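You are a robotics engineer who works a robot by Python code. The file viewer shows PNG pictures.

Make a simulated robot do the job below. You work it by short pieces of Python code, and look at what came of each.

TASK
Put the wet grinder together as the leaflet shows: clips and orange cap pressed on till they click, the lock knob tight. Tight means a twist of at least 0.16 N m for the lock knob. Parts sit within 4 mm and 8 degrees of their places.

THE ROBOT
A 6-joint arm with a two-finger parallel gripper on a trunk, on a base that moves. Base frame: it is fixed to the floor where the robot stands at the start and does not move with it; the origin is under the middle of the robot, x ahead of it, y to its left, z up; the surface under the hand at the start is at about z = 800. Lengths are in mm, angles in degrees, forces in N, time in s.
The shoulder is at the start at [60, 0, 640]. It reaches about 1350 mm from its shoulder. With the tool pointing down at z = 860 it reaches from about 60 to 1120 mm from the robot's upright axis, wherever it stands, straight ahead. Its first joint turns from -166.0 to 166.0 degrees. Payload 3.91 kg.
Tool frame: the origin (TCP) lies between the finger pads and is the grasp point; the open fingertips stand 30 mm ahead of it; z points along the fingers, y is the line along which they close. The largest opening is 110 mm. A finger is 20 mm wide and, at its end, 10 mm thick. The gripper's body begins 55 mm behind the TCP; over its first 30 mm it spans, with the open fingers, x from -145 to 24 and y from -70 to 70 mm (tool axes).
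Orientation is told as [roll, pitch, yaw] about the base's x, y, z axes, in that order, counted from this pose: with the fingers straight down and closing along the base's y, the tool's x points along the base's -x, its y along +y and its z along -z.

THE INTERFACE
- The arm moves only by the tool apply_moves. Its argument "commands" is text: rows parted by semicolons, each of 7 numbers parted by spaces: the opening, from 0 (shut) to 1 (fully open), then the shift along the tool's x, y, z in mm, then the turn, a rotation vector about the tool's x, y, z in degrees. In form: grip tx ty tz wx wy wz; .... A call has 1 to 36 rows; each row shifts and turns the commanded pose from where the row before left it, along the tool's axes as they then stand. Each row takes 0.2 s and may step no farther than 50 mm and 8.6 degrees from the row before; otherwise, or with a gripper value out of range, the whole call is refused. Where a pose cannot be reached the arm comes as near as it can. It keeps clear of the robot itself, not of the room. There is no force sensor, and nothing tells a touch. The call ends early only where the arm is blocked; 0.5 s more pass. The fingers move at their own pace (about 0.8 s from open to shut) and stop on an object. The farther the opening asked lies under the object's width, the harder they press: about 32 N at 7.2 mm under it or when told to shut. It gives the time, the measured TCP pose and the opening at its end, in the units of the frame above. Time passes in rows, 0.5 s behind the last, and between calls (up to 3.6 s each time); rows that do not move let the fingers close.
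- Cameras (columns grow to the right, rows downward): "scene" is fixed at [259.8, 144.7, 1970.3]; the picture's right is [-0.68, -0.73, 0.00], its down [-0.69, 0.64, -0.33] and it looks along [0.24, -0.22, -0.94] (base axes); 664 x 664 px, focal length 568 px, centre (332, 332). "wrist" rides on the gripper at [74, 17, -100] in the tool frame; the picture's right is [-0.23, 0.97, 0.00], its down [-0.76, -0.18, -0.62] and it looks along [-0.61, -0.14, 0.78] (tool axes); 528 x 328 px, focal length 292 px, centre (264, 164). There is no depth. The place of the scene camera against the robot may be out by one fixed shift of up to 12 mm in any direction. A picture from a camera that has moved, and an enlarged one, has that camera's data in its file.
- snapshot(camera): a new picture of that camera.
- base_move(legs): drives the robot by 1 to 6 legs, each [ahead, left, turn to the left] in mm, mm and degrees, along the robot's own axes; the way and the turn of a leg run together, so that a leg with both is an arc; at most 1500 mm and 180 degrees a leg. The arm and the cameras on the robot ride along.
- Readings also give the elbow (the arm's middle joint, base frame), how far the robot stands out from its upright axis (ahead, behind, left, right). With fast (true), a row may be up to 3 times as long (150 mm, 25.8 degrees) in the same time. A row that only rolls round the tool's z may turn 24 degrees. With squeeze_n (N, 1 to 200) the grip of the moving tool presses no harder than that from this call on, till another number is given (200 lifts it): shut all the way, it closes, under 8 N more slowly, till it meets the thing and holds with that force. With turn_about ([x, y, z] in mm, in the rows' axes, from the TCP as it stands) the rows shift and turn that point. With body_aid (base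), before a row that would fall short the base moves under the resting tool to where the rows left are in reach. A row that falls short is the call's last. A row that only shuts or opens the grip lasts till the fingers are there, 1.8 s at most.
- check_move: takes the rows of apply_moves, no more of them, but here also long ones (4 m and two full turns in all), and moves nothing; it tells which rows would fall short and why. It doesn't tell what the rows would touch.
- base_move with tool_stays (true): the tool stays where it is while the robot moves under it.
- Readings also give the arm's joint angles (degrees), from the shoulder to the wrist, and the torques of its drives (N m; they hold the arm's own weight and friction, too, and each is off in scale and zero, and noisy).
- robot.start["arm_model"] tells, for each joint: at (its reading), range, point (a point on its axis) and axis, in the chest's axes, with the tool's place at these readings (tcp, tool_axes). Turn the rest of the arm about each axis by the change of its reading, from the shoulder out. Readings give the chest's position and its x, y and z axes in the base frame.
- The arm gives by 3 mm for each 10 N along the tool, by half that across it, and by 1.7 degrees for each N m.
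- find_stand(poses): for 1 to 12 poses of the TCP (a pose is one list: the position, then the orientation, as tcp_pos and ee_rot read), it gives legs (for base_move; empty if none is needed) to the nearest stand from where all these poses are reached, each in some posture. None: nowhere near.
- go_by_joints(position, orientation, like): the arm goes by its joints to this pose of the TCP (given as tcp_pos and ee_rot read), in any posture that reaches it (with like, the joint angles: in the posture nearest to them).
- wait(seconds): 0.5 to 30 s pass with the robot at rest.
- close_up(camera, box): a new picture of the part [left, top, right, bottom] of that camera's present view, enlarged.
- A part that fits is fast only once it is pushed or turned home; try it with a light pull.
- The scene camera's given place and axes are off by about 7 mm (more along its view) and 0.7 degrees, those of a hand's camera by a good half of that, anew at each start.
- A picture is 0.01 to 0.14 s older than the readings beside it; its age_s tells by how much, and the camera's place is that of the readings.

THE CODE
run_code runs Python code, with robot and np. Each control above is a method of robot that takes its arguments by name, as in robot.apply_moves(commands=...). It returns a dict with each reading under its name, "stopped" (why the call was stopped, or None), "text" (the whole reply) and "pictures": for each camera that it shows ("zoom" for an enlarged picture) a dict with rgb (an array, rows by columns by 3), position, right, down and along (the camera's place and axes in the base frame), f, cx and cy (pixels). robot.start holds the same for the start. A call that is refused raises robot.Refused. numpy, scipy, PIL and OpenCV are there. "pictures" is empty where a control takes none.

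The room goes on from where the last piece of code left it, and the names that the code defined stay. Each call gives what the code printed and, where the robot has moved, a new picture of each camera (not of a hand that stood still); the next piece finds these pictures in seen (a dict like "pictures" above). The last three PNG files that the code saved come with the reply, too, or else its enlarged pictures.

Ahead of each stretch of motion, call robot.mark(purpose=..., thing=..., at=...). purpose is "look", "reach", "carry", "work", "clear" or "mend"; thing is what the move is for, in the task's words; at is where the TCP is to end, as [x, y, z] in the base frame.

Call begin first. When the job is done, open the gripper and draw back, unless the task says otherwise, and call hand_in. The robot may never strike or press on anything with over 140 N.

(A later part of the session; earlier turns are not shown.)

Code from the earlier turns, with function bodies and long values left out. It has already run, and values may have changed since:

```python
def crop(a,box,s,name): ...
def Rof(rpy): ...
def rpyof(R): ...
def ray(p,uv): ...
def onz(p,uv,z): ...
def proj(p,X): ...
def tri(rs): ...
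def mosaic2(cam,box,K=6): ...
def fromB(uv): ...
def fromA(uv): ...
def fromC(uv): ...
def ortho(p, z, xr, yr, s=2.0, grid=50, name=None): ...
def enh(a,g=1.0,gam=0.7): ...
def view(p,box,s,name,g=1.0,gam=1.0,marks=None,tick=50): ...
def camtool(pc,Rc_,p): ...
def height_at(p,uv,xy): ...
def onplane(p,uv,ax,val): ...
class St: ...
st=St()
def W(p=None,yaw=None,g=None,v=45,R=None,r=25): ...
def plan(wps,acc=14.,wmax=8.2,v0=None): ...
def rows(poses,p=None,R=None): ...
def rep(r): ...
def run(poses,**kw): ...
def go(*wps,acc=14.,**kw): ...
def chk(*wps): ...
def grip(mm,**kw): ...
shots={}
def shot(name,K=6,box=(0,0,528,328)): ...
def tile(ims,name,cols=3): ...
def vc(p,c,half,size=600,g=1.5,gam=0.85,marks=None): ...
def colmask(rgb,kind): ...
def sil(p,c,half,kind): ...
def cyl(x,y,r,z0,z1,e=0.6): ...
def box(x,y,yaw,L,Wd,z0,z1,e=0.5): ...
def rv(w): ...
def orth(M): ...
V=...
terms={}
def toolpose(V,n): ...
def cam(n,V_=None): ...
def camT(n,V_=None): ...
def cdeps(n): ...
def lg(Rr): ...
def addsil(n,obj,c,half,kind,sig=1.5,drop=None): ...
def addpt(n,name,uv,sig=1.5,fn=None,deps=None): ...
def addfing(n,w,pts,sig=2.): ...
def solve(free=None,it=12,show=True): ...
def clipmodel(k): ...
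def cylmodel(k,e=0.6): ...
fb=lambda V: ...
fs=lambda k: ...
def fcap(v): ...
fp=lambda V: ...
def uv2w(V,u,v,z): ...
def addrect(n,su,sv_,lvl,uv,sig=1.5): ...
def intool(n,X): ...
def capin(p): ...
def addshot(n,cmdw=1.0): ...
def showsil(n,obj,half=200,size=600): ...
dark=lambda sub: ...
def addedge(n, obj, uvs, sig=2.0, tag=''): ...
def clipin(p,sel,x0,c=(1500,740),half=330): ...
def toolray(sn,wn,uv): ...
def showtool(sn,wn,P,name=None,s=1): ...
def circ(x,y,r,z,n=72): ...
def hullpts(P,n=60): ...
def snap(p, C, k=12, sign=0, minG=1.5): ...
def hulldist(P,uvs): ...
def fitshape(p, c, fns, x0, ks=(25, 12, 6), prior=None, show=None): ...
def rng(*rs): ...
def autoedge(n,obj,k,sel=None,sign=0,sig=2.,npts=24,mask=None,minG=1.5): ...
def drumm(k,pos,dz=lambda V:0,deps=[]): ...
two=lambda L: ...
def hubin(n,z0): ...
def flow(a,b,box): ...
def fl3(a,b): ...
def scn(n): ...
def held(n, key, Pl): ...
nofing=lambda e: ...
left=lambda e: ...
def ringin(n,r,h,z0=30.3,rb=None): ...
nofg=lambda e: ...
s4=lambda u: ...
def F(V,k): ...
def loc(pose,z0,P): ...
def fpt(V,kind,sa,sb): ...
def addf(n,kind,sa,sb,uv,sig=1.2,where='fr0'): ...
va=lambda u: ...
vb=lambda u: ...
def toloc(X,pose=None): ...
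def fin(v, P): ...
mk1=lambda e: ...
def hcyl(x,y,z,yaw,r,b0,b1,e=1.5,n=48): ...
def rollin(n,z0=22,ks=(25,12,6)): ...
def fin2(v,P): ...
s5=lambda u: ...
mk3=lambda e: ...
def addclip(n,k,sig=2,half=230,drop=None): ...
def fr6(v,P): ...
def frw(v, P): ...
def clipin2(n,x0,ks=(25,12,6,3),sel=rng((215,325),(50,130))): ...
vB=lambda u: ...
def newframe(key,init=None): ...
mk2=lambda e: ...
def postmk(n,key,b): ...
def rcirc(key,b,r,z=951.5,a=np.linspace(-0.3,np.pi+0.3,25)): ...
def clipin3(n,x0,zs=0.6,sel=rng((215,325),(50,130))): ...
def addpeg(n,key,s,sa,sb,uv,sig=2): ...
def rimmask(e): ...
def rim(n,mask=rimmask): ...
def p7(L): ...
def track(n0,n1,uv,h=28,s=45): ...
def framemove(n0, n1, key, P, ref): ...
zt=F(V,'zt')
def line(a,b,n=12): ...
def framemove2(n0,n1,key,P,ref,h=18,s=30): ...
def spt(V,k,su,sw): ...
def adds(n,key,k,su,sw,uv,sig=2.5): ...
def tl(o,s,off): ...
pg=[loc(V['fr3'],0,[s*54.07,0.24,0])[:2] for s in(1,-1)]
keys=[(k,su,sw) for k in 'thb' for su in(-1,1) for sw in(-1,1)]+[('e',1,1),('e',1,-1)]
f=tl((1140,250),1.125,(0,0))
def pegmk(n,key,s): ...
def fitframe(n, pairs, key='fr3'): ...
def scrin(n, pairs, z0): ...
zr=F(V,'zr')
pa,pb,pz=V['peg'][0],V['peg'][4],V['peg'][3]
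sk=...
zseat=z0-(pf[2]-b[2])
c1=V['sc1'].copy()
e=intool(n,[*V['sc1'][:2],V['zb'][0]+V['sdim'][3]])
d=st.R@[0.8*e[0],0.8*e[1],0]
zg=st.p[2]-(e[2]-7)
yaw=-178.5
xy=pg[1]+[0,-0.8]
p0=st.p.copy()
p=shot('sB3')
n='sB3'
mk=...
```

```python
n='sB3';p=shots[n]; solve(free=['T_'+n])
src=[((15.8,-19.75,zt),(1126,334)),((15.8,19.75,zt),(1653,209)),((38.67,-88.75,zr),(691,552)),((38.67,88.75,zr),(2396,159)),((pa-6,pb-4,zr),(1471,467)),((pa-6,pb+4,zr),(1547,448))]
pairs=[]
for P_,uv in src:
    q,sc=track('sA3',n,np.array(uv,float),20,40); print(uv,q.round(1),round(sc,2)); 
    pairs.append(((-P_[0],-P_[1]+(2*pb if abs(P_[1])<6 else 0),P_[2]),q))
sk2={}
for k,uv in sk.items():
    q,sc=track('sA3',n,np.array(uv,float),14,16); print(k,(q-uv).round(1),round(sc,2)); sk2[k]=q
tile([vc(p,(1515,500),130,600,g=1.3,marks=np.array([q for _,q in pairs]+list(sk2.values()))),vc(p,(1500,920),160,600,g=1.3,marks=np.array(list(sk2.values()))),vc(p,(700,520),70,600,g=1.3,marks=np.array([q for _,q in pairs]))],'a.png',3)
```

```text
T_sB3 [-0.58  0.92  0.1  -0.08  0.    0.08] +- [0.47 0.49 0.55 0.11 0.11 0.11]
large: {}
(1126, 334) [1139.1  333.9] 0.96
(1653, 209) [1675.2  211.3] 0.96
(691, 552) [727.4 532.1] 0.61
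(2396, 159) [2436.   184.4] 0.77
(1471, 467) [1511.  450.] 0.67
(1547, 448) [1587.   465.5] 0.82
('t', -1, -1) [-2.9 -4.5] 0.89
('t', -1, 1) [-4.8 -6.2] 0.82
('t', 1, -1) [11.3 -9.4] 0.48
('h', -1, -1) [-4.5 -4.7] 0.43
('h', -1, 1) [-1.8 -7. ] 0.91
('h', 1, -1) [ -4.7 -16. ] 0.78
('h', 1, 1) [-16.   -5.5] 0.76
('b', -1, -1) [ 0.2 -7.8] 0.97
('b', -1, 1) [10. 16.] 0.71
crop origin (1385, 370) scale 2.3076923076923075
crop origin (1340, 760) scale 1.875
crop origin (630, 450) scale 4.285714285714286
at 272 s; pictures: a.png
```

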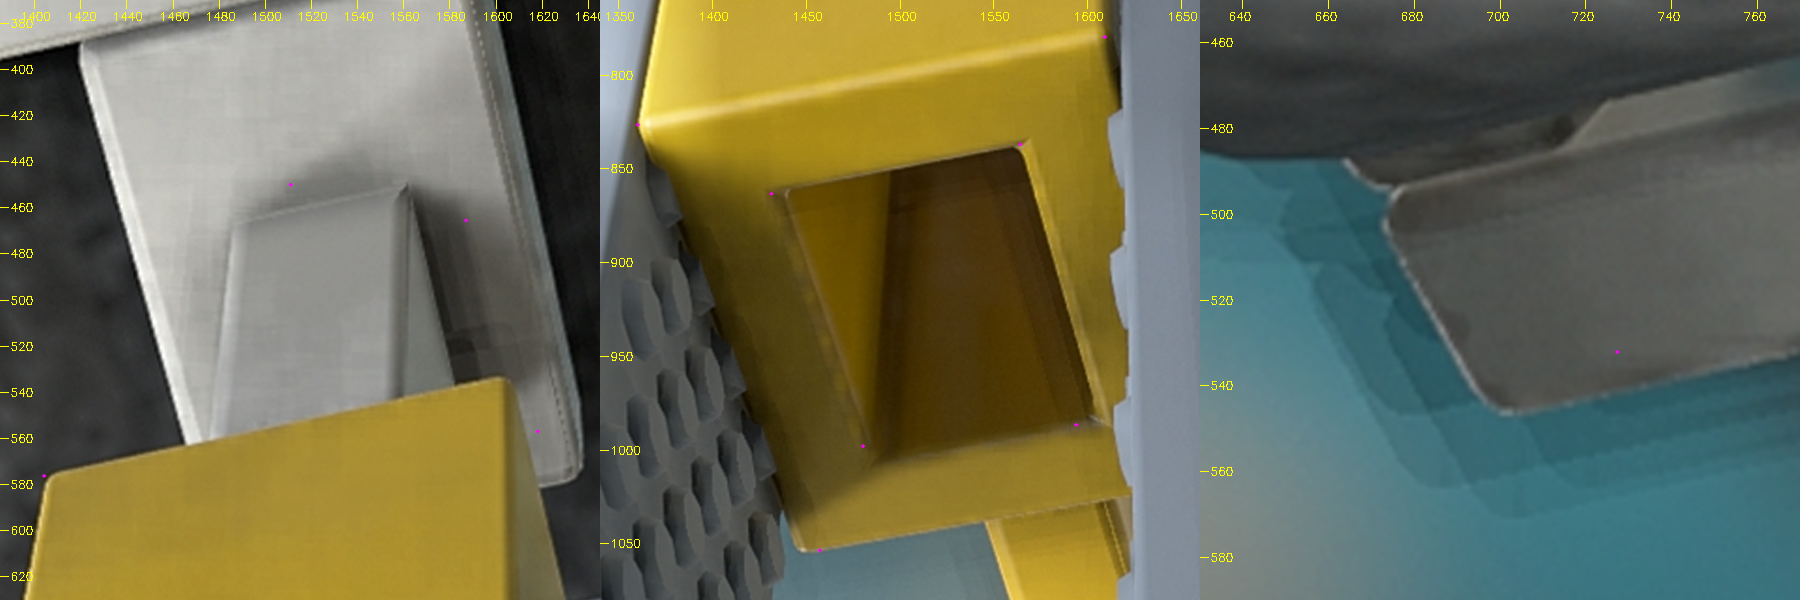

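```python
Xf=fitframe(n,[((-15.8,19.75,zt),(1139,334)),((-15.8,-19.75,zt),(1675,211)),((-38.67,88.75,zr),(697,548)),((-38.67,-88.75,zr),(2423,164)),((-pa+6,pb+4,zr),(1485,468)),((-pa+6,pb-4,zr),(1562,450))])
sk2={('t',-1,-1):(1360,826),('t',-1,1):(1610,779),('t',1,-1):(1445,1055),('h',-1,-1):(1436,861),('h',-1,1):(1566,837),('h',1,1):(1608,985),('b',-1,-1):(1405,576),('b',-1,1):(1607,533)}
v,b=scrin(n,sk2,7.3)
pt=intool(n,Xf([-pa,pb,pz+2.9])); pf=intool(n,Xf([-pa,pb,zr])); print('peg top',pt,'foot',pf)
z0=st.p[2]; zseat=z0-(pf[2]-b[2]); ex=pt[:2]-b[:2]; print(ex,zseat)
assert np.abs(ex).max()<1.5
d=st.R@[0.7*ex[0],0.7*ex[1],0]; xy=st.p[:2]+d[:2]
go(W([*xy,z0-5],v=4,r=1),W([*xy,z0-16],v=4,r=1),W([*xy,zseat-1.2],v=6))
p=shot('sB4')
view(p,(900,100,2100,1200),0.8,'a.png',1.3,0.85,tick=100)
```

```text
frame shift/tilt [-0.67  0.17  0.68  0.13  0.17 -0.53] res 1.2
scraper top [-0.11  0.13  7.53 -0.16  0.93  0.22] bottom [ 0.52  0.24 46.06] res 1.2
peg top [-0.09 -0.64 53.1 ] foot [-0.17 -0.75 81.71]
[-0.61 -0.88] 990.3534247991802
t 274.1 tcp [577.6, -471.5, 990.4] [0.1, 0.0, -178.4] w 17.0 | cmd [ 577.72 -472.64  989.15] [   0.     0.  -178.5] | d [-0.12  1.14  1.25] | stopped None
   q [42.3, 9.8, 0.0, 86.9, -0.1, 82.9, 136.0] tq [0.35, -35.14, 1.03, -17.19, -0.22, 0.27, -0.23]
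cam in tool [  74.09   15.85 -101.67] in cmd [  74.03   14.41 -102.95]
at 274 s; pictures: scene, wrist, a.png
```

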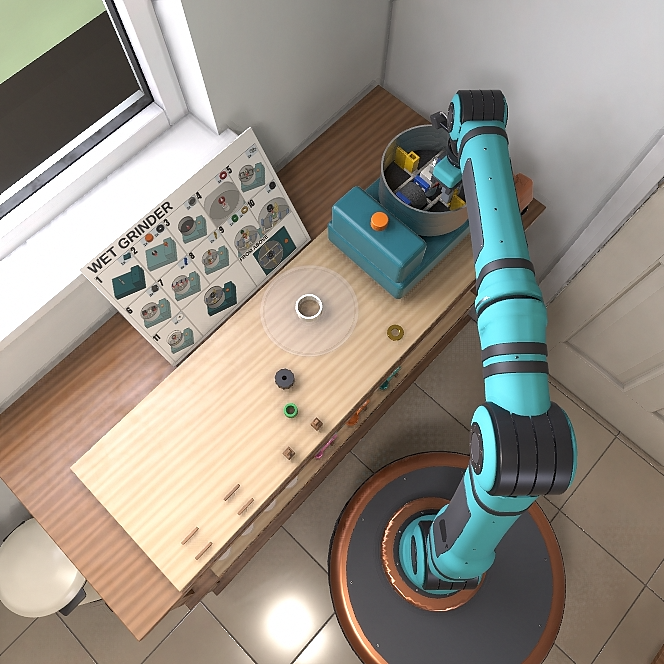

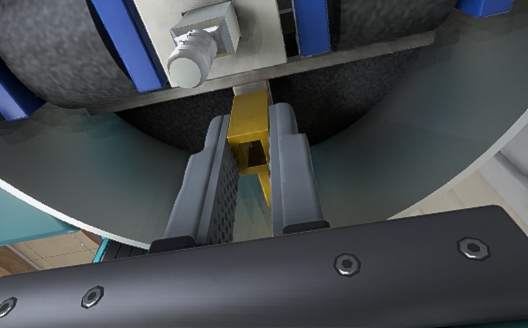

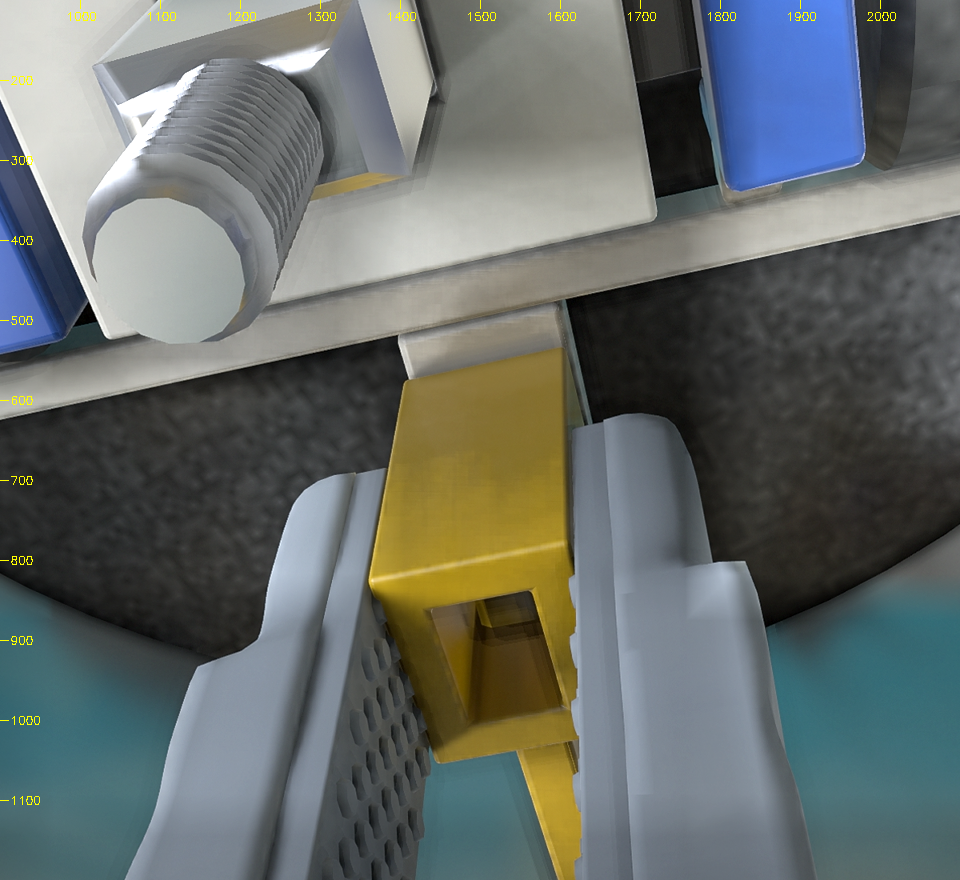

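```python
robot.mark(purpose='clear',thing='yellow scraper',at=[float(xy[0]),float(xy[1]),1070.])
grip(31)
bw=V['brass2'].copy(); print(bw,V['brass'])
robot.mark(purpose='reach',thing='brass washer',at=[float(bw[0]),float(bw[1]),842.5])
go(W([*xy,1025],v=18,r=5),W([*xy,1072],r=25),W([bw[0],bw[1]-10,1050],yaw=-100,g=46,r=50),W([bw[0],bw[1],980],yaw=-95,r=20),W([bw[0],bw[1],872],v=36))
p=shot('wa1'); n='wa1'; addshot(n,0.5)
view(p,(0,0,3168,1968),0.4,'a.png',1.0,1.0,tick=200)
shots['S13']=mosaic2('scene',[375,120,495,240],6)
view(shots['S13'],(0,0,720,720),1.2,'b.png',1.2,0.9,tick=100)
print([k for k in terms if 'brass2' in k])
```

```text
t 274.7 tcp [577.2, -470.6, 990.1] [0.1, -0.1, -178.4] w 30.8 | cmd [ 577.72 -472.64  989.15] [   0.     0.  -178.5] | d [-0.52  2.04  0.95] | stopped None
   q [42.3, 9.7, 0.0, 87.0, -0.1, 82.9, 136.0] tq [0.83, -34.03, 1.1, -17.8, -0.2, -0.05, -0.37]
[ 468.47 -225.72] [ 479.97 -391.11   17.86    4.53]
t 279.2 tcp [468.8, -225.4, 874.5] [-0.2, -0.1, -95.3] w 46.0 | cmd [ 468.47 -225.72  872.  ] [  0.   0. -95.] | d [0.33 0.32 2.5 ] | stopped None
   q [28.7, -10.6, 0.0, 121.4, -0.3, 69.2, 66.6] tq [1.18, -14.75, 1.36, -17.43, -0.19, -0.33, -0.34]
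cam in tool [  73.38   17.43 -100.49] in cmd [  73.81   18.46 -102.8 ]
['sil_brass2_ca2', 'sil_brass2_br3']
at 279 s; pictures: scene, wrist, a.png, b.png
```

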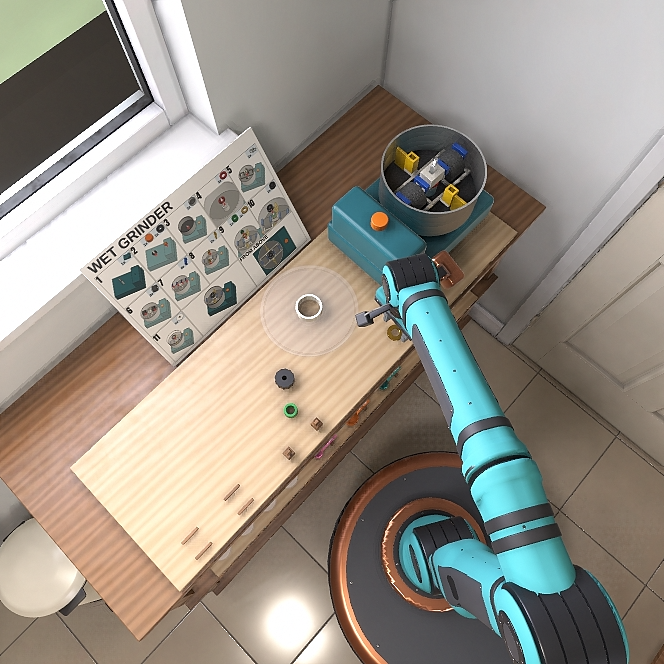

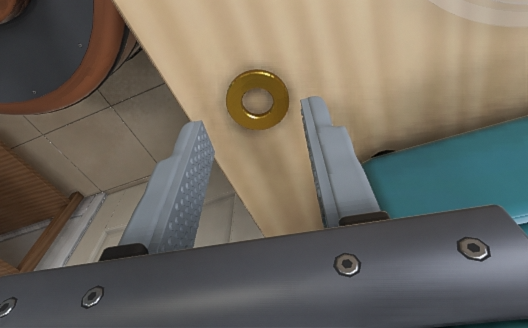

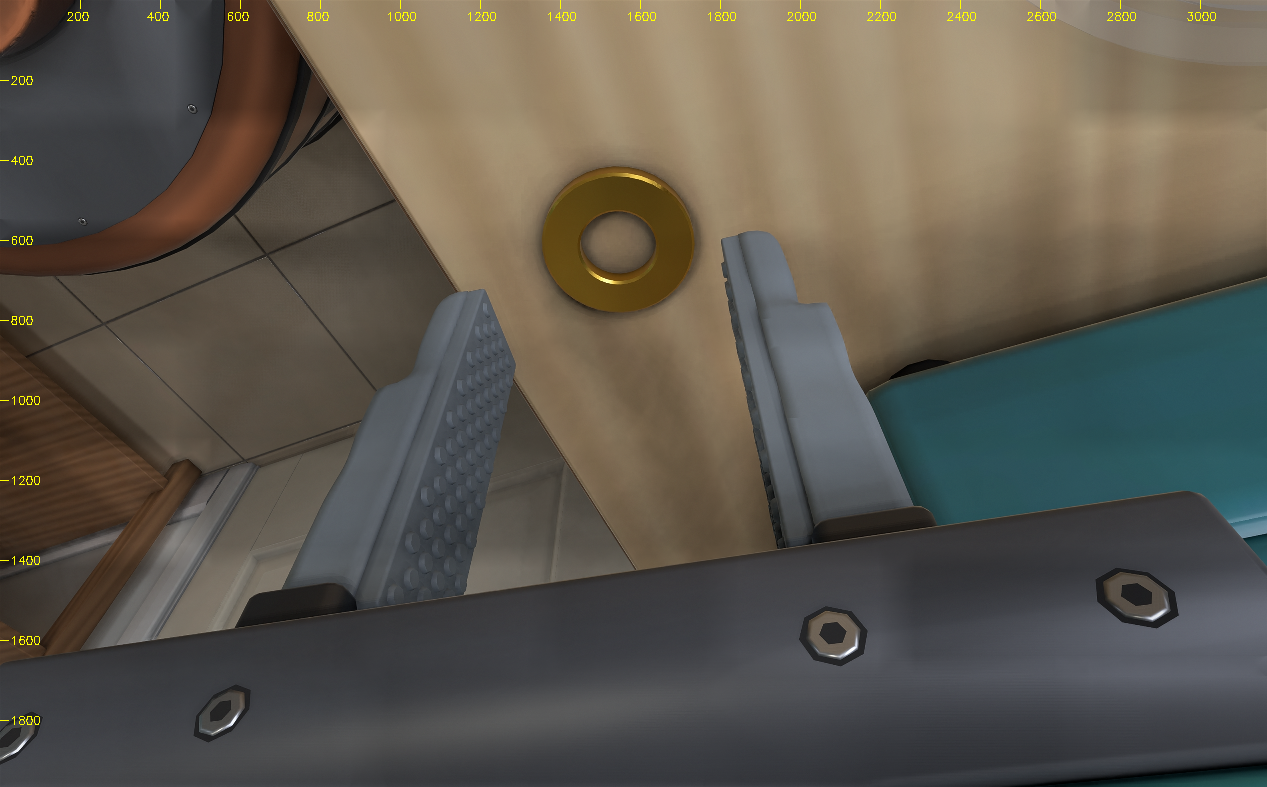

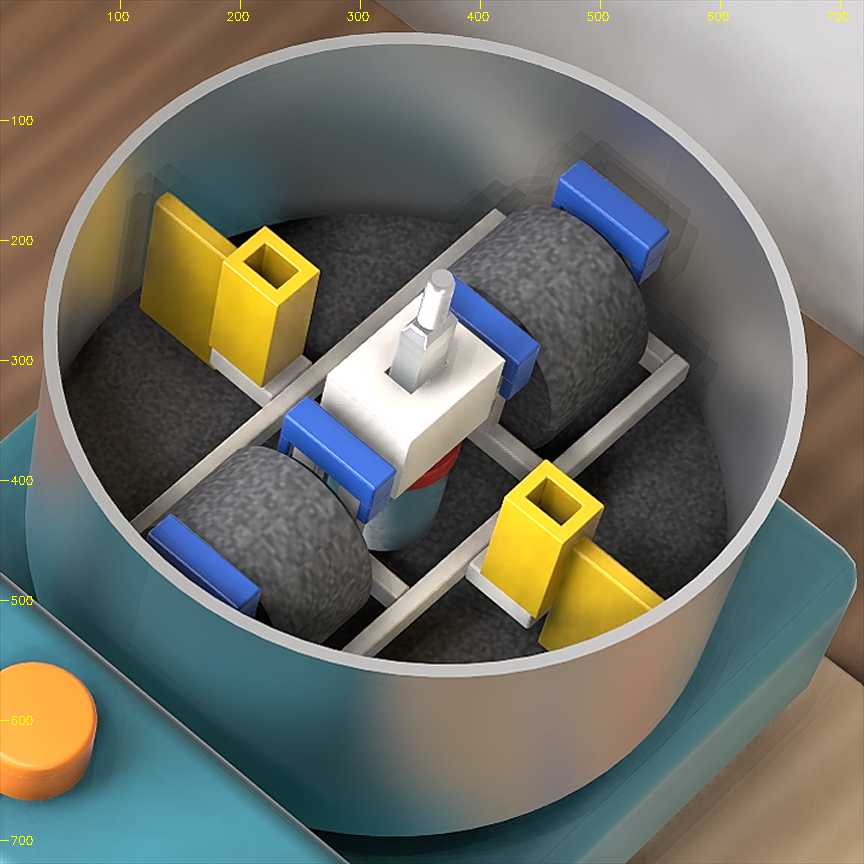

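```python
E=autoedge(n,'brass2',25,None,0,2.); solve(free=['T_'+n,'brass2'],show=False)
E=autoedge(n,'brass2',7,None,0,2.); solve(free=['T_'+n,'brass2'])
e=intool(n,[*V['brass2'],V['zb'][0]]); print(e)
for i in (8,9,10,11,15,16,17,18,44,45,46,47): 
    p_,R_,r=st.log[i]; print(i,r['time_s'],p_.round(1),rpyof(R_).round(0),(np.array(r['tcp_pos'])-p_).round(1),r['gripper_width'],r['joint torques'][3])
tile([vc(p,(1545,600),260,600,g=1.2,marks=E),vc(shots['br2'],(1520,760),330,600,g=1.2),vc(shots['bk1'],(1520,760),450,600,g=1.2)],'a.png',3)
```

```text
brass2 [ 468.48 -225.73] +- [0.06 0.06]
T_wa1 [-0.45  0.49  1.57 -0.06  0.15 -0.19] +- [0.16 0.2  0.38 0.1  0.1  0.1 ]
large: {'pose_wa1': 1.0}
[-0.37  0.65 61.07]
8 18.0 [ 480.5 -391.   900. ] [   0.    0. -178.] [-1.2  1.5  0.1] 50.4 -17.32
9 19.7 [ 480.4 -392.3  843.9] [   0.    0. -178.] [-0.3  0.9 -0.6] 46.5 -17.2
10 20.7 [ 480.4 -392.3  843.9] [   0.    0. -178.] [-0.7  1.2 -0.5] 33.9 -17.45
11 23.8 [ 468.  -215.   843.8] [   0.    0. -178.] [-0.7  1.   3.1] 0.0 -13.42
15 33.6 [ 463. -155.  851.] [  0.   0. 174.] [-0.9  2.2 -0.7] 24.1 -17.31
16 37.3 [455.2 -68.5 843.2] [   0.    0. -120.] [0.  0.7 0.8] 68.0 -16.91
17 38.4 [455.2 -68.5 843.2] [   0.    0. -120.] [0.1 0.8 0.8] 52.7 -17.5
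18 42.4 [ 631.9 -471.8 1095. ] [   0.    0. -120.] [0.7 2.  1.3] 52.7 -18.05
44 94.1 [446.4 161.8 844.3] [  0.   0. -88.] [-0.1  0.5 -1.1] 46.3 -16.8
45 95.2 [446.4 161.8 844.3] [  0.   0. -88.] [ 0.2  0.4 -0.9] 33.9 -16.36
46 97.6 [505.  50. 965.] [  0.   0. -88.] [-0.2 -1.1 -1.3] 33.9 -19.03
47 102.3 [ 632.3 -471.3 1100. ] [  0.   0. -88.] [-1.7  2.9  0.4] 33.9 -18.18
crop origin (1285, 340) scale 1.1538461538461537
crop origin (1190, 430) scale 0.9090909090909091
crop origin (1070, 310) scale 0.6666666666666666
at 279 s; pictures: a.png
```

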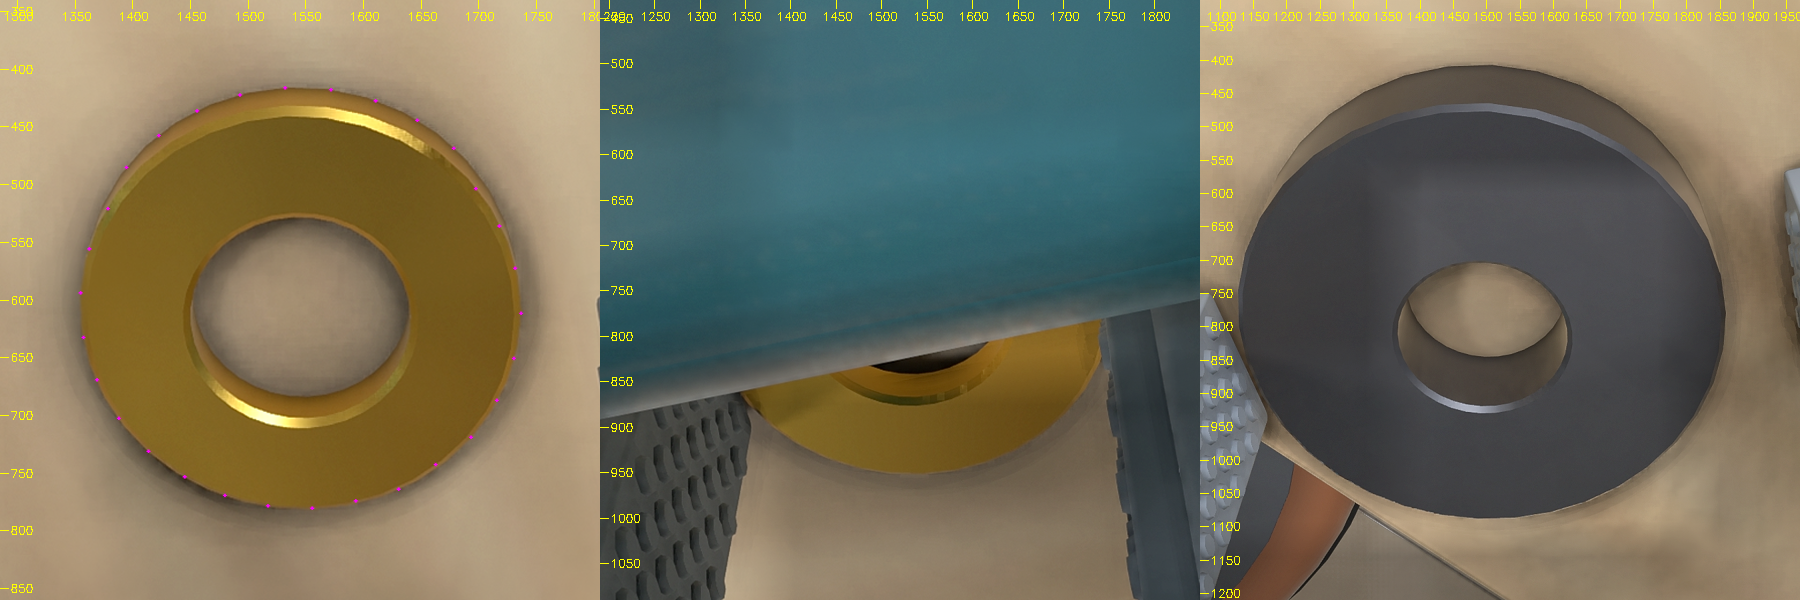

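```python
print(V['red'],V['black'],V['green'],V['fing'])
for k in('bk1','bk2','bk3','rd2','rd3','rd3f','rd4','rd5'): print(k,shots[k]['rgb'].shape,shots[k]['w'],shots[k]['tcp'])
ims=[]
for k in('rd2','rd3','rd4','rd5','bk2','bk3'):
    q=shots[k]; sc=q['f']/(292*6); c=np.array([q['cx'],q['cy']])+(np.array([1520,760])-[1584,984])*sc
    ims.append(vc(q,c,int(380*sc),560,g=1.3))
tile(ims,'a.png',3)
```

```text
[445.03 162.01  17.91   7.25] [453.64 -66.01  27.98  11.58] [494.05  53.28  13.71  18.39] [ 9.84  1.   -0.08]
bk1 (1968, 3168, 3) 68.0 [455.2 -67.8 844. ]
bk2 (1968, 3168, 3) 52.7 [ 632.6 -469.8 1096.3]
bk3 (1968, 3168, 3) 52.7 [ 630.1 -472.3  980.5]
rd2 (1080, 1320, 3) 33.9 [446.6 162.2 843.4]
rd3 (1080, 1320, 3) 33.9 [504.8  48.9 963.7]
rd3f (1968, 3168, 3) 33.9 [504.8  48.9 963.7]
rd4 (1968, 3168, 3) 33.9 [ 630.6 -468.4 1100.4]
rd5 (1080, 1320, 3) 33.9 [ 633.3 -471.5  986.8]
crop origin (240, 140) scale 0.7368421052631579
crop origin (240, 140) scale 0.7368421052631579
crop origin (1140, 380) scale 0.7368421052631579
crop origin (240, 140) scale 0.7368421052631579
crop origin (1140, 380) scale 0.7368421052631579
crop origin (1140, 380) scale 0.7368421052631579
at 279 s; pictures: a.png
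```

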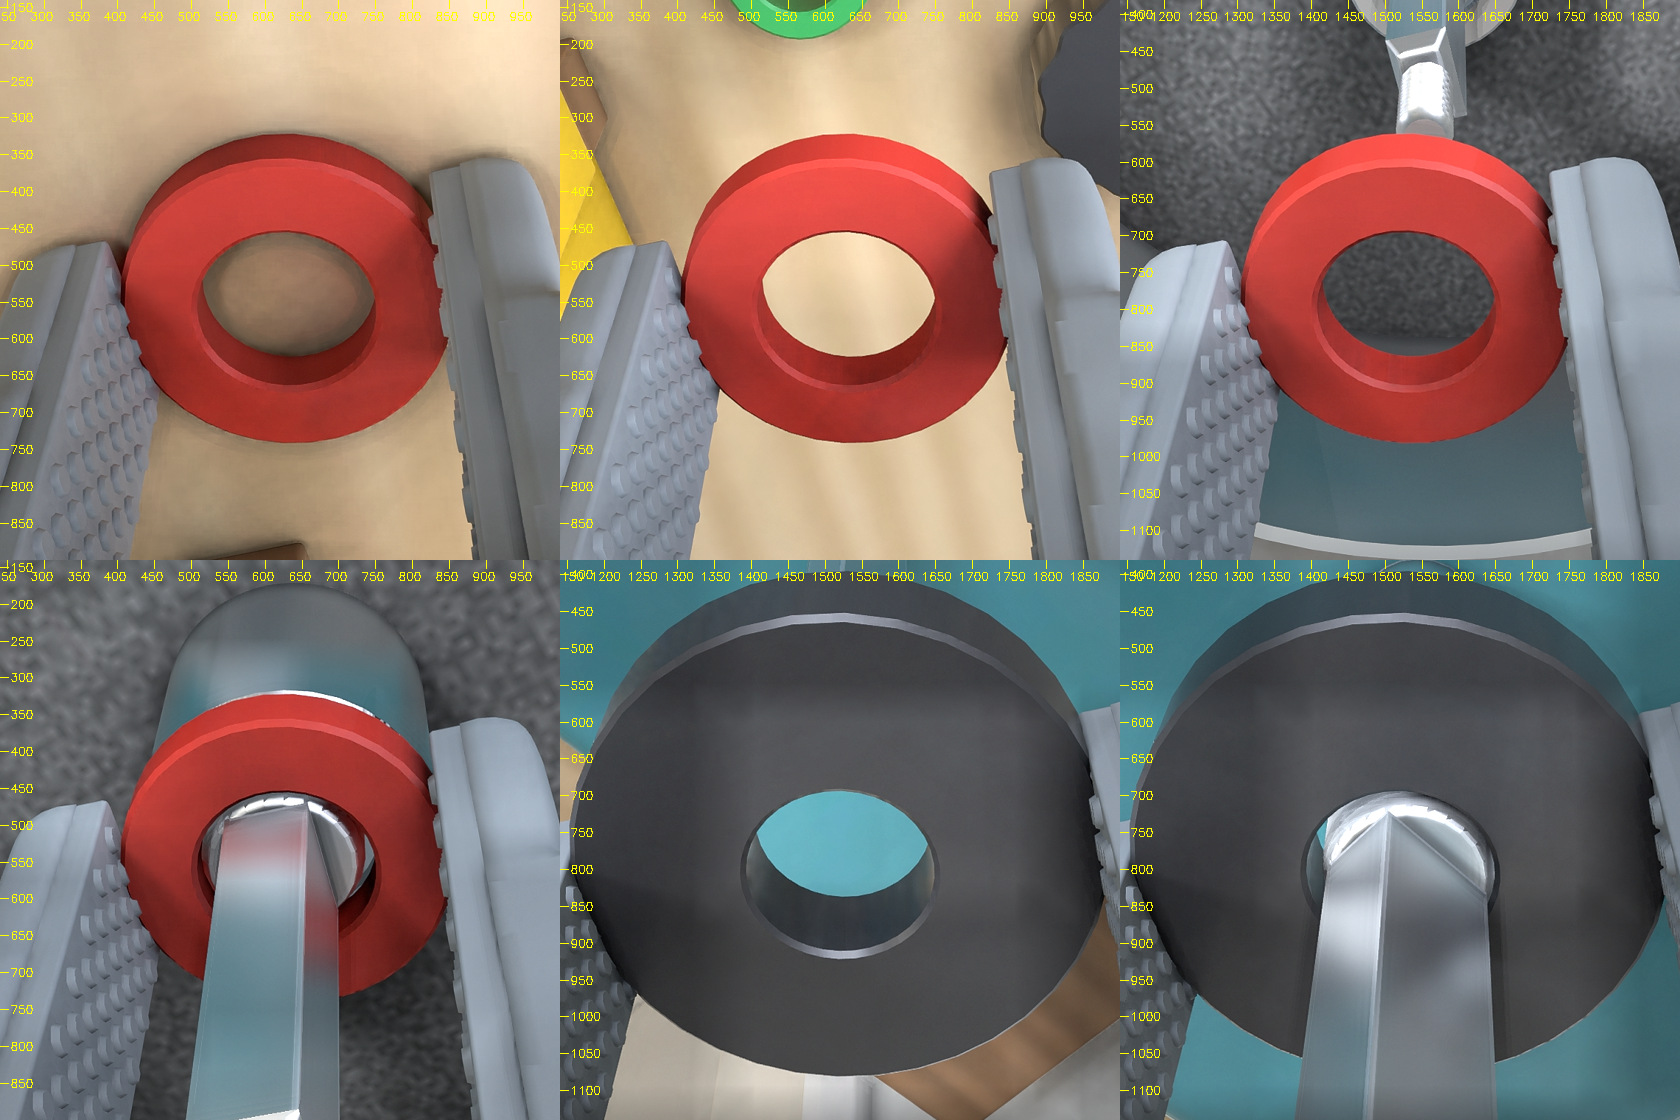

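```python
d=st.R@[e[0],e[1],0]; xy=st.p[:2]+d[:2]
go(W([*xy,852],v=9,r=2,g=43),W([*xy,840.6],v=3.5))
p=shot('wa2'); n='wa2'; addshot(n,0.1)
solve(free=['T_'+n],show=False)
E=autoedge(n,'brass2',22,rng((200,340),(20,160)),0,2.); solve(free=['T_'+n],show=False)
E=autoedge(n,'brass2',7,rng((200,340),(20,160)),0,2.); solve(free=['T_'+n])
print(intool(n,[*V['brass2'],V['zb'][0]]))
tile([vc(p,(1520,720),420,900,g=1.2,marks=E)],'a.png',1)
```

```text
t 281.2 tcp [468.5, -224.8, 842.0] [-0.2, -0.2, -94.7] w 43.4 | cmd [ 469.09 -226.15  840.6 ] [  0.   0. -95.] | d [-0.59  1.35  1.4 ] | stopped None
   q [28.8, -9.5, 0.0, 123.9, -0.2, 65.6, 66.1] tq [1.9, -12.5, 2.07, -16.29, -0.63, -0.5, -0.19]
cam in tool [  73.37   17.67 -100.62] in cmd [  75.11   16.93 -101.7 ]
T_wa2 [-0.86  0.88  1.34 -0.2   0.24  0.21] +- [0.13 0.19 0.33 0.12 0.12 0.13]
large: {}
[-0.33  0.39 29.45]
crop origin (1100, 300) scale 1.0714285714285714
at 281 s; pictures: scene, wrist, a.png
```

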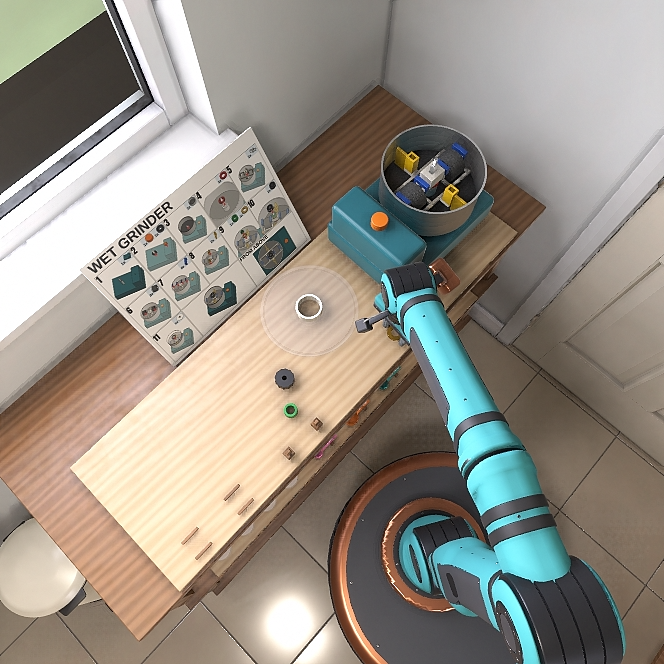

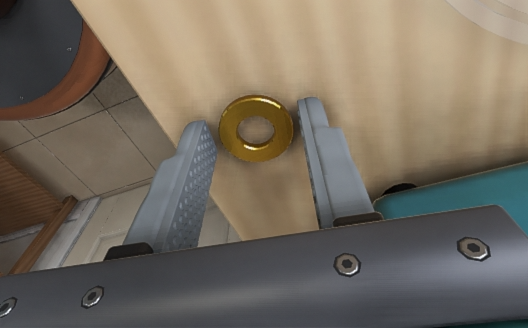

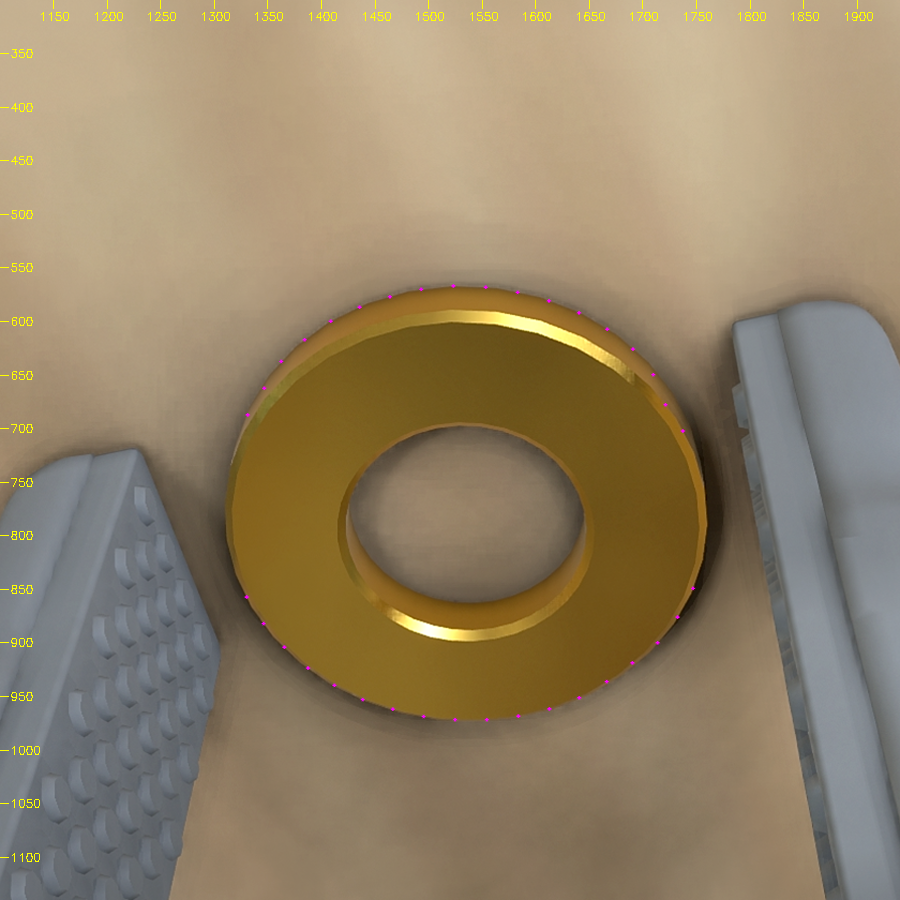

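```python
grip(0,squeeze_n=14)
B=(170,70,350,190)
shot('wa3',box=B)
robot.mark(purpose='carry',thing='brass washer',at=[632.,-471.5,1020.])
go(W([*xy,872],v=12))
shot('wa4',box=B)
def cB_(k): q=shots[k]; return np.array([q['cx'],q['cy']])+(np.array([1520,760])-[1584,984])
tile([vc(shots[k],cB_(k),300,700,g=1.2) for k in('wa3','wa4')],'a.png',2)
for k in('wa3','wa4'): ringin(k,17.86,4.5,29.5)
```

```text
t 282.2 tcp [468.5, -225.7, 841.6] [0.0, 0.0, -95.0] w 35.4 | cmd [ 469.09 -226.15  840.6 ] [  0.   0. -95.] | d [-0.59  0.45  1.  ] | stopped None
   q [29.0, -9.5, 0.0, 123.9, 0.0, 65.6, 65.9] tq [1.93, -13.6, 1.09, -15.44, -0.35, -0.16, -0.28]
cam in tool [  73.17   17.09 -101.4 ] in cmd [  73.56   16.46 -102.4 ]
t 283.3 tcp [467.9, -226.1, 872.3] [-0.1, 0.0, -95.0] w 35.4 | cmd [ 469.09 -226.15  872.  ] [  0.   0. -95.] | d [-1.19  0.05  0.3 ] | stopped None
   q [29.0, -10.5, 0.0, 121.5, 0.0, 69.0, 65.9] tq [0.08, -14.07, 1.37, -16.99, -0.14, -0.1, -0.33]
cam in tool [ 74.12  17.43 -99.33] in cmd [ 74.06  16.41 -99.6 ]
crop origin (200, 40) scale 1.1666666666666667
crop origin (200, 40) scale 1.1666666666666667
fit [ 0.08  0.25 28.8 ] med res 0.41 n 42
fit [ 0.04  0.22 28.89] med res 0.18 n 42
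at 283 s; pictures: scene, wrist, a.png
```

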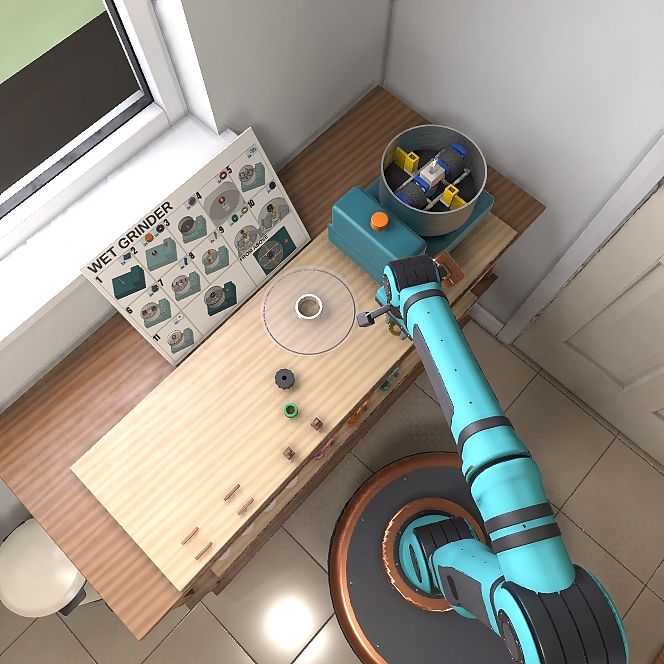

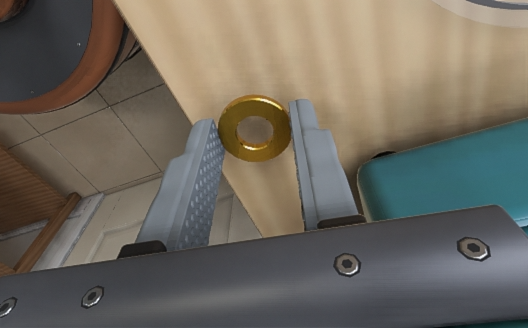

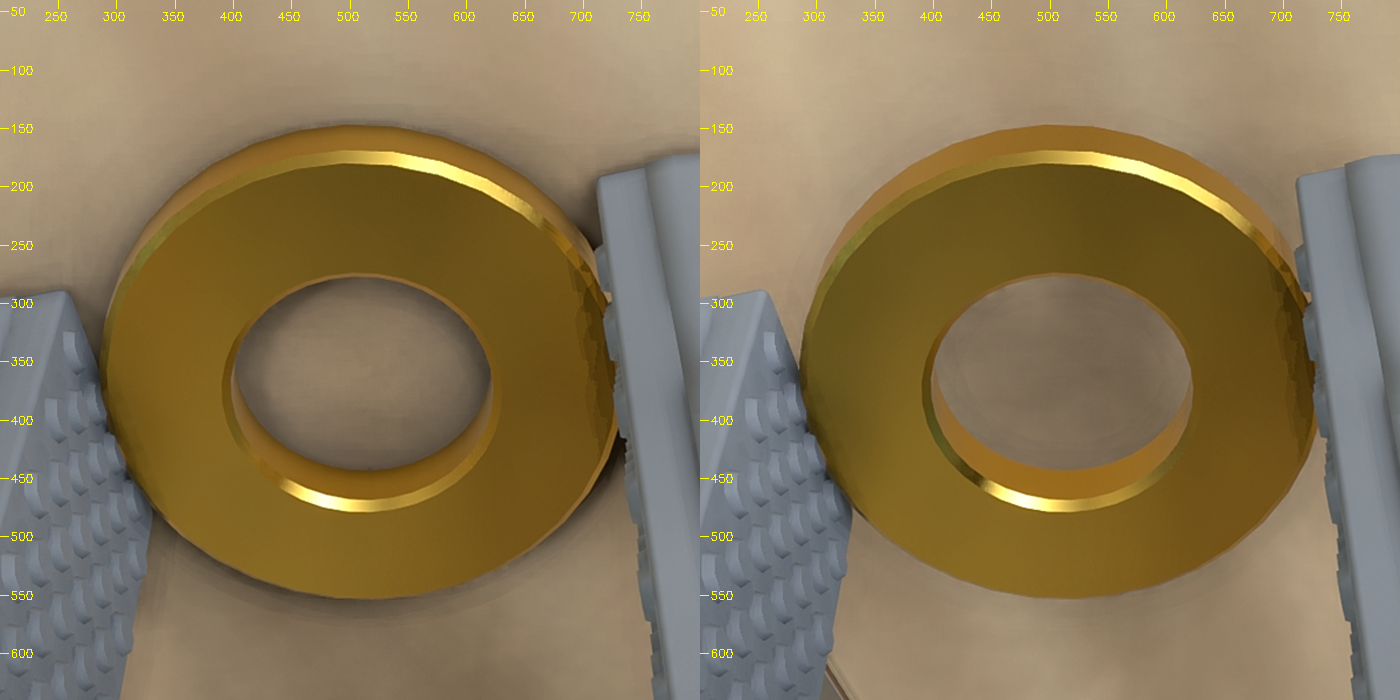

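```python
sh=V['shaft'][:2].copy(); xy=sh+[0.0,-0.8]; yaw=-88.5
p0=st.p.copy()
go(W([p0[0],p0[1],1070],v=36,r=60),W([xy[0],xy[1],1082],yaw=yaw,v=36,r=14),W([xy[0],xy[1],1066],v=10),acc=10)
p=shot('wa5'); n='wa5'; addshot(n,0.4)
vw,E=ringin(n,17.86,4.5,29.0)
mk=np.concatenate([proj(cam(n),[fs(4)(V)]),proj(cam(n),loc(V['fr3'],V['fr3'][3],[fpt(V,'bt',sa,sb) for sa in(-1,1) for sb in(-1,1)]))])
view(p,(0,0,3168,1968),0.5,'a.png',1.2,0.9,marks=mk,tick=200)
tile([vc(p,(1530,660),330,900,g=1.2,marks=mk)],'b.png',1)
```

```text
t 288.3 tcp [632.9, -470.1, 1067.7] [0.1, -0.1, -88.8] w 35.4 | cmd [ 631.84 -472.41 1066.  ] [  0.    0.  -88.5] | d [1.06 2.31 1.7 ] | stopped None
   q [39.5, 14.3, 0.0, 72.9, 0.1, 92.5, 49.3] tq [0.7, -39.91, 0.88, -18.32, -0.02, -0.15, -0.35]
cam in tool [ 73.19  17.21 -99.4 ] in cmd [  75.55   18.55 -101.  ]
fit [ 0.11  0.24 28.7 ] med res 0.48 n 42
crop origin (1200, 330) scale 1.3636363636363635
at 288 s; pictures: scene, wrist, a.png, b.png
```

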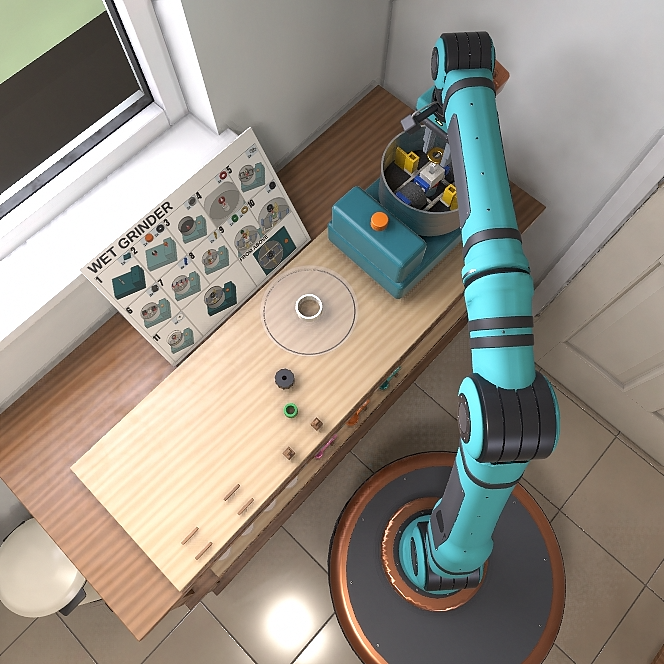

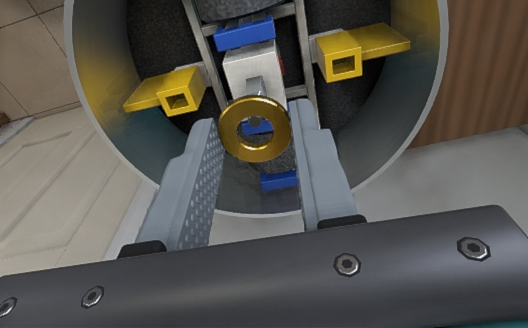

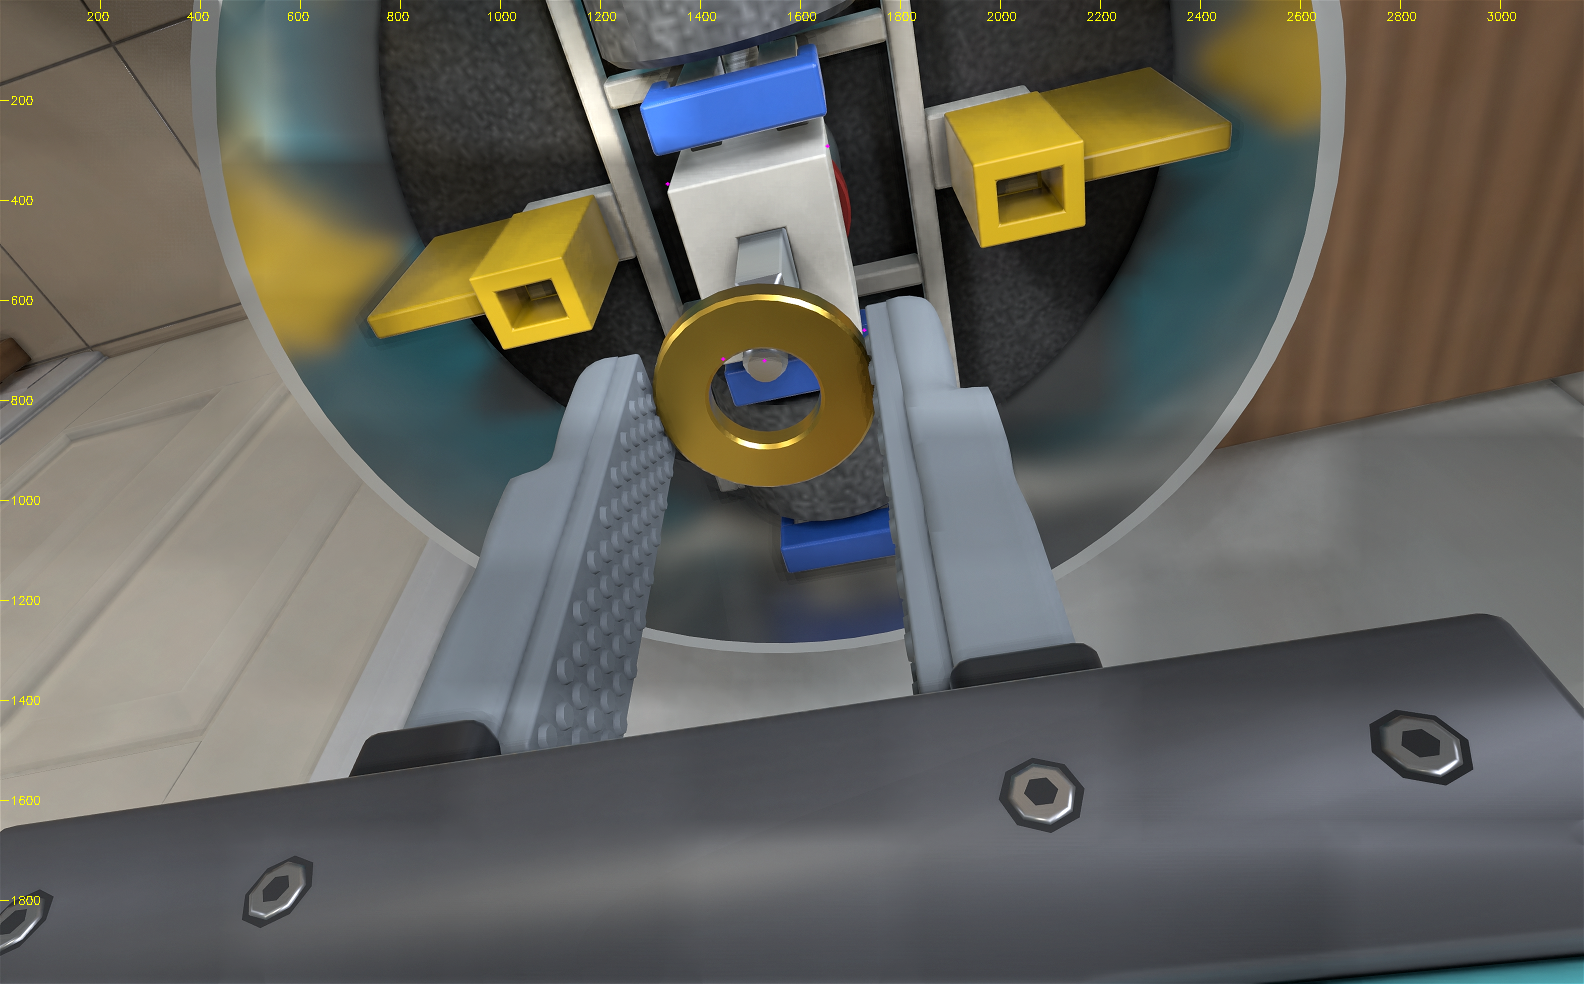

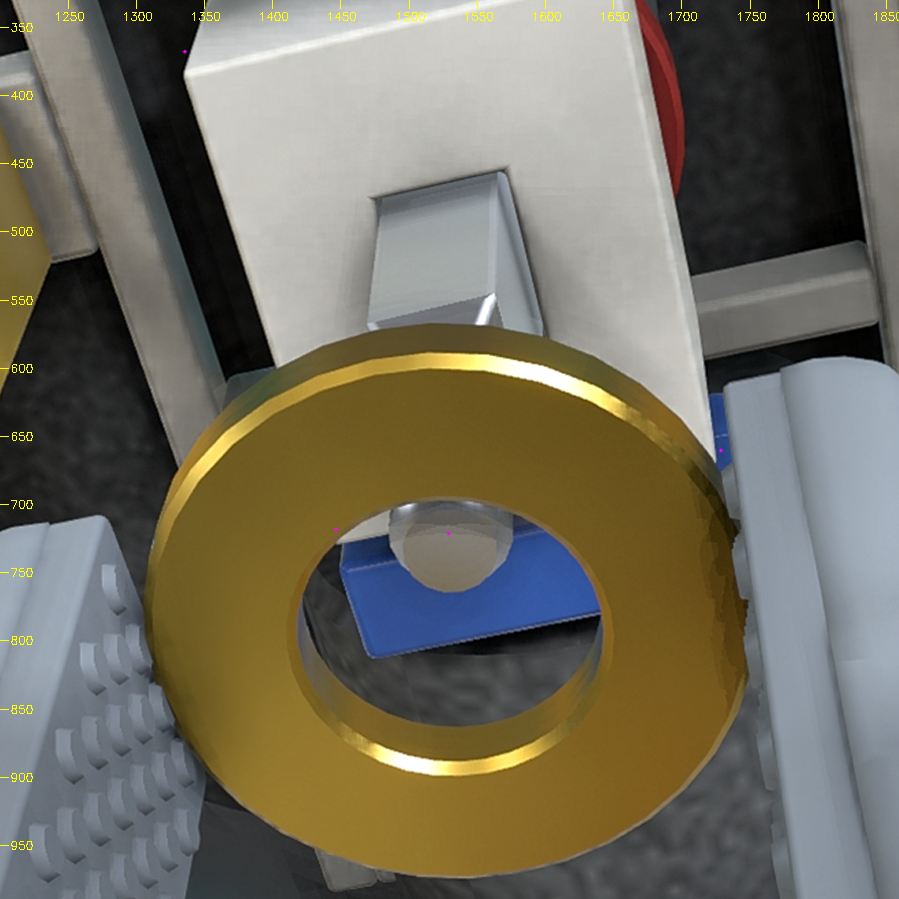

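```python
addpt(n,'sht',(1530,734),1.5,fs(4),['shaft'])
solve(free=['T_'+n],show=False); E=rim(n); solve(free=['T_'+n])
e=intool(n,fs(4)(V)); e2=intool(n,np.r_[sh,1009.]); print(e,e2,toolpose(V,n)[0])
ex=e2[:2]-vw[:2]; d=st.R@[0.8*ex[0],0.8*ex[1],0]; xy=st.p[:2]+d[:2]
go(W([*xy,1060],v=4,r=2),W([*xy,1042],v=6))
p=shot('wa6'); n='wa6'; addshot(n,0.3); solve(free=['T_'+n],show=False); E=rim(n); solve(free=['T_'+n])
print(intool(n,np.r_[sh,1009.]),toolpose(V,n)[0])
mk=proj(cam(n),[fs(4)(V)])
tile([vc(p,(1530,700),330,900,g=1.2,marks=mk)],'b.png',1)
```

```text
T_wa5 [ 0.38  1.97  1.42  0.16 -0.11 -0.26] +- [0.14 0.15 0.09 0.07 0.06 0.11]
large: {'pose_wa5': 1.0}
[-1.27 -0.49 36.96] [-1.33 -0.53 58.42] [ 632.22 -470.44 1067.42]
t 289.7 tcp [631.5, -472.9, 1043.4] [0.1, -0.1, -88.8] w 35.4 | cmd [ 631.25 -473.58 1042.  ] [  0.    0.  -88.5] | d [0.25 0.68 1.4 ] | stopped None
   q [39.7, 14.0, 0.0, 75.8, 0.1, 89.9, 49.2] tq [1.11, -39.11, 1.42, -17.59, -0.15, -0.34, -0.28]
cam in tool [  74.98   17.35 -101.  ] in cmd [  75.73   17.84 -102.3 ]
T_wa6 [-0.38  1.65  1.4   0.07 -0.08 -0.27] +- [0.19 0.24 0.07 0.11 0.09 0.12]
large: {}
[ 0.26  0.92 34.4 ] [ 630.87 -471.93 1043.4 ]
crop origin (1200, 370) scale 1.3636363636363635
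at 290 s; pictures: scene, wrist, b.png
```

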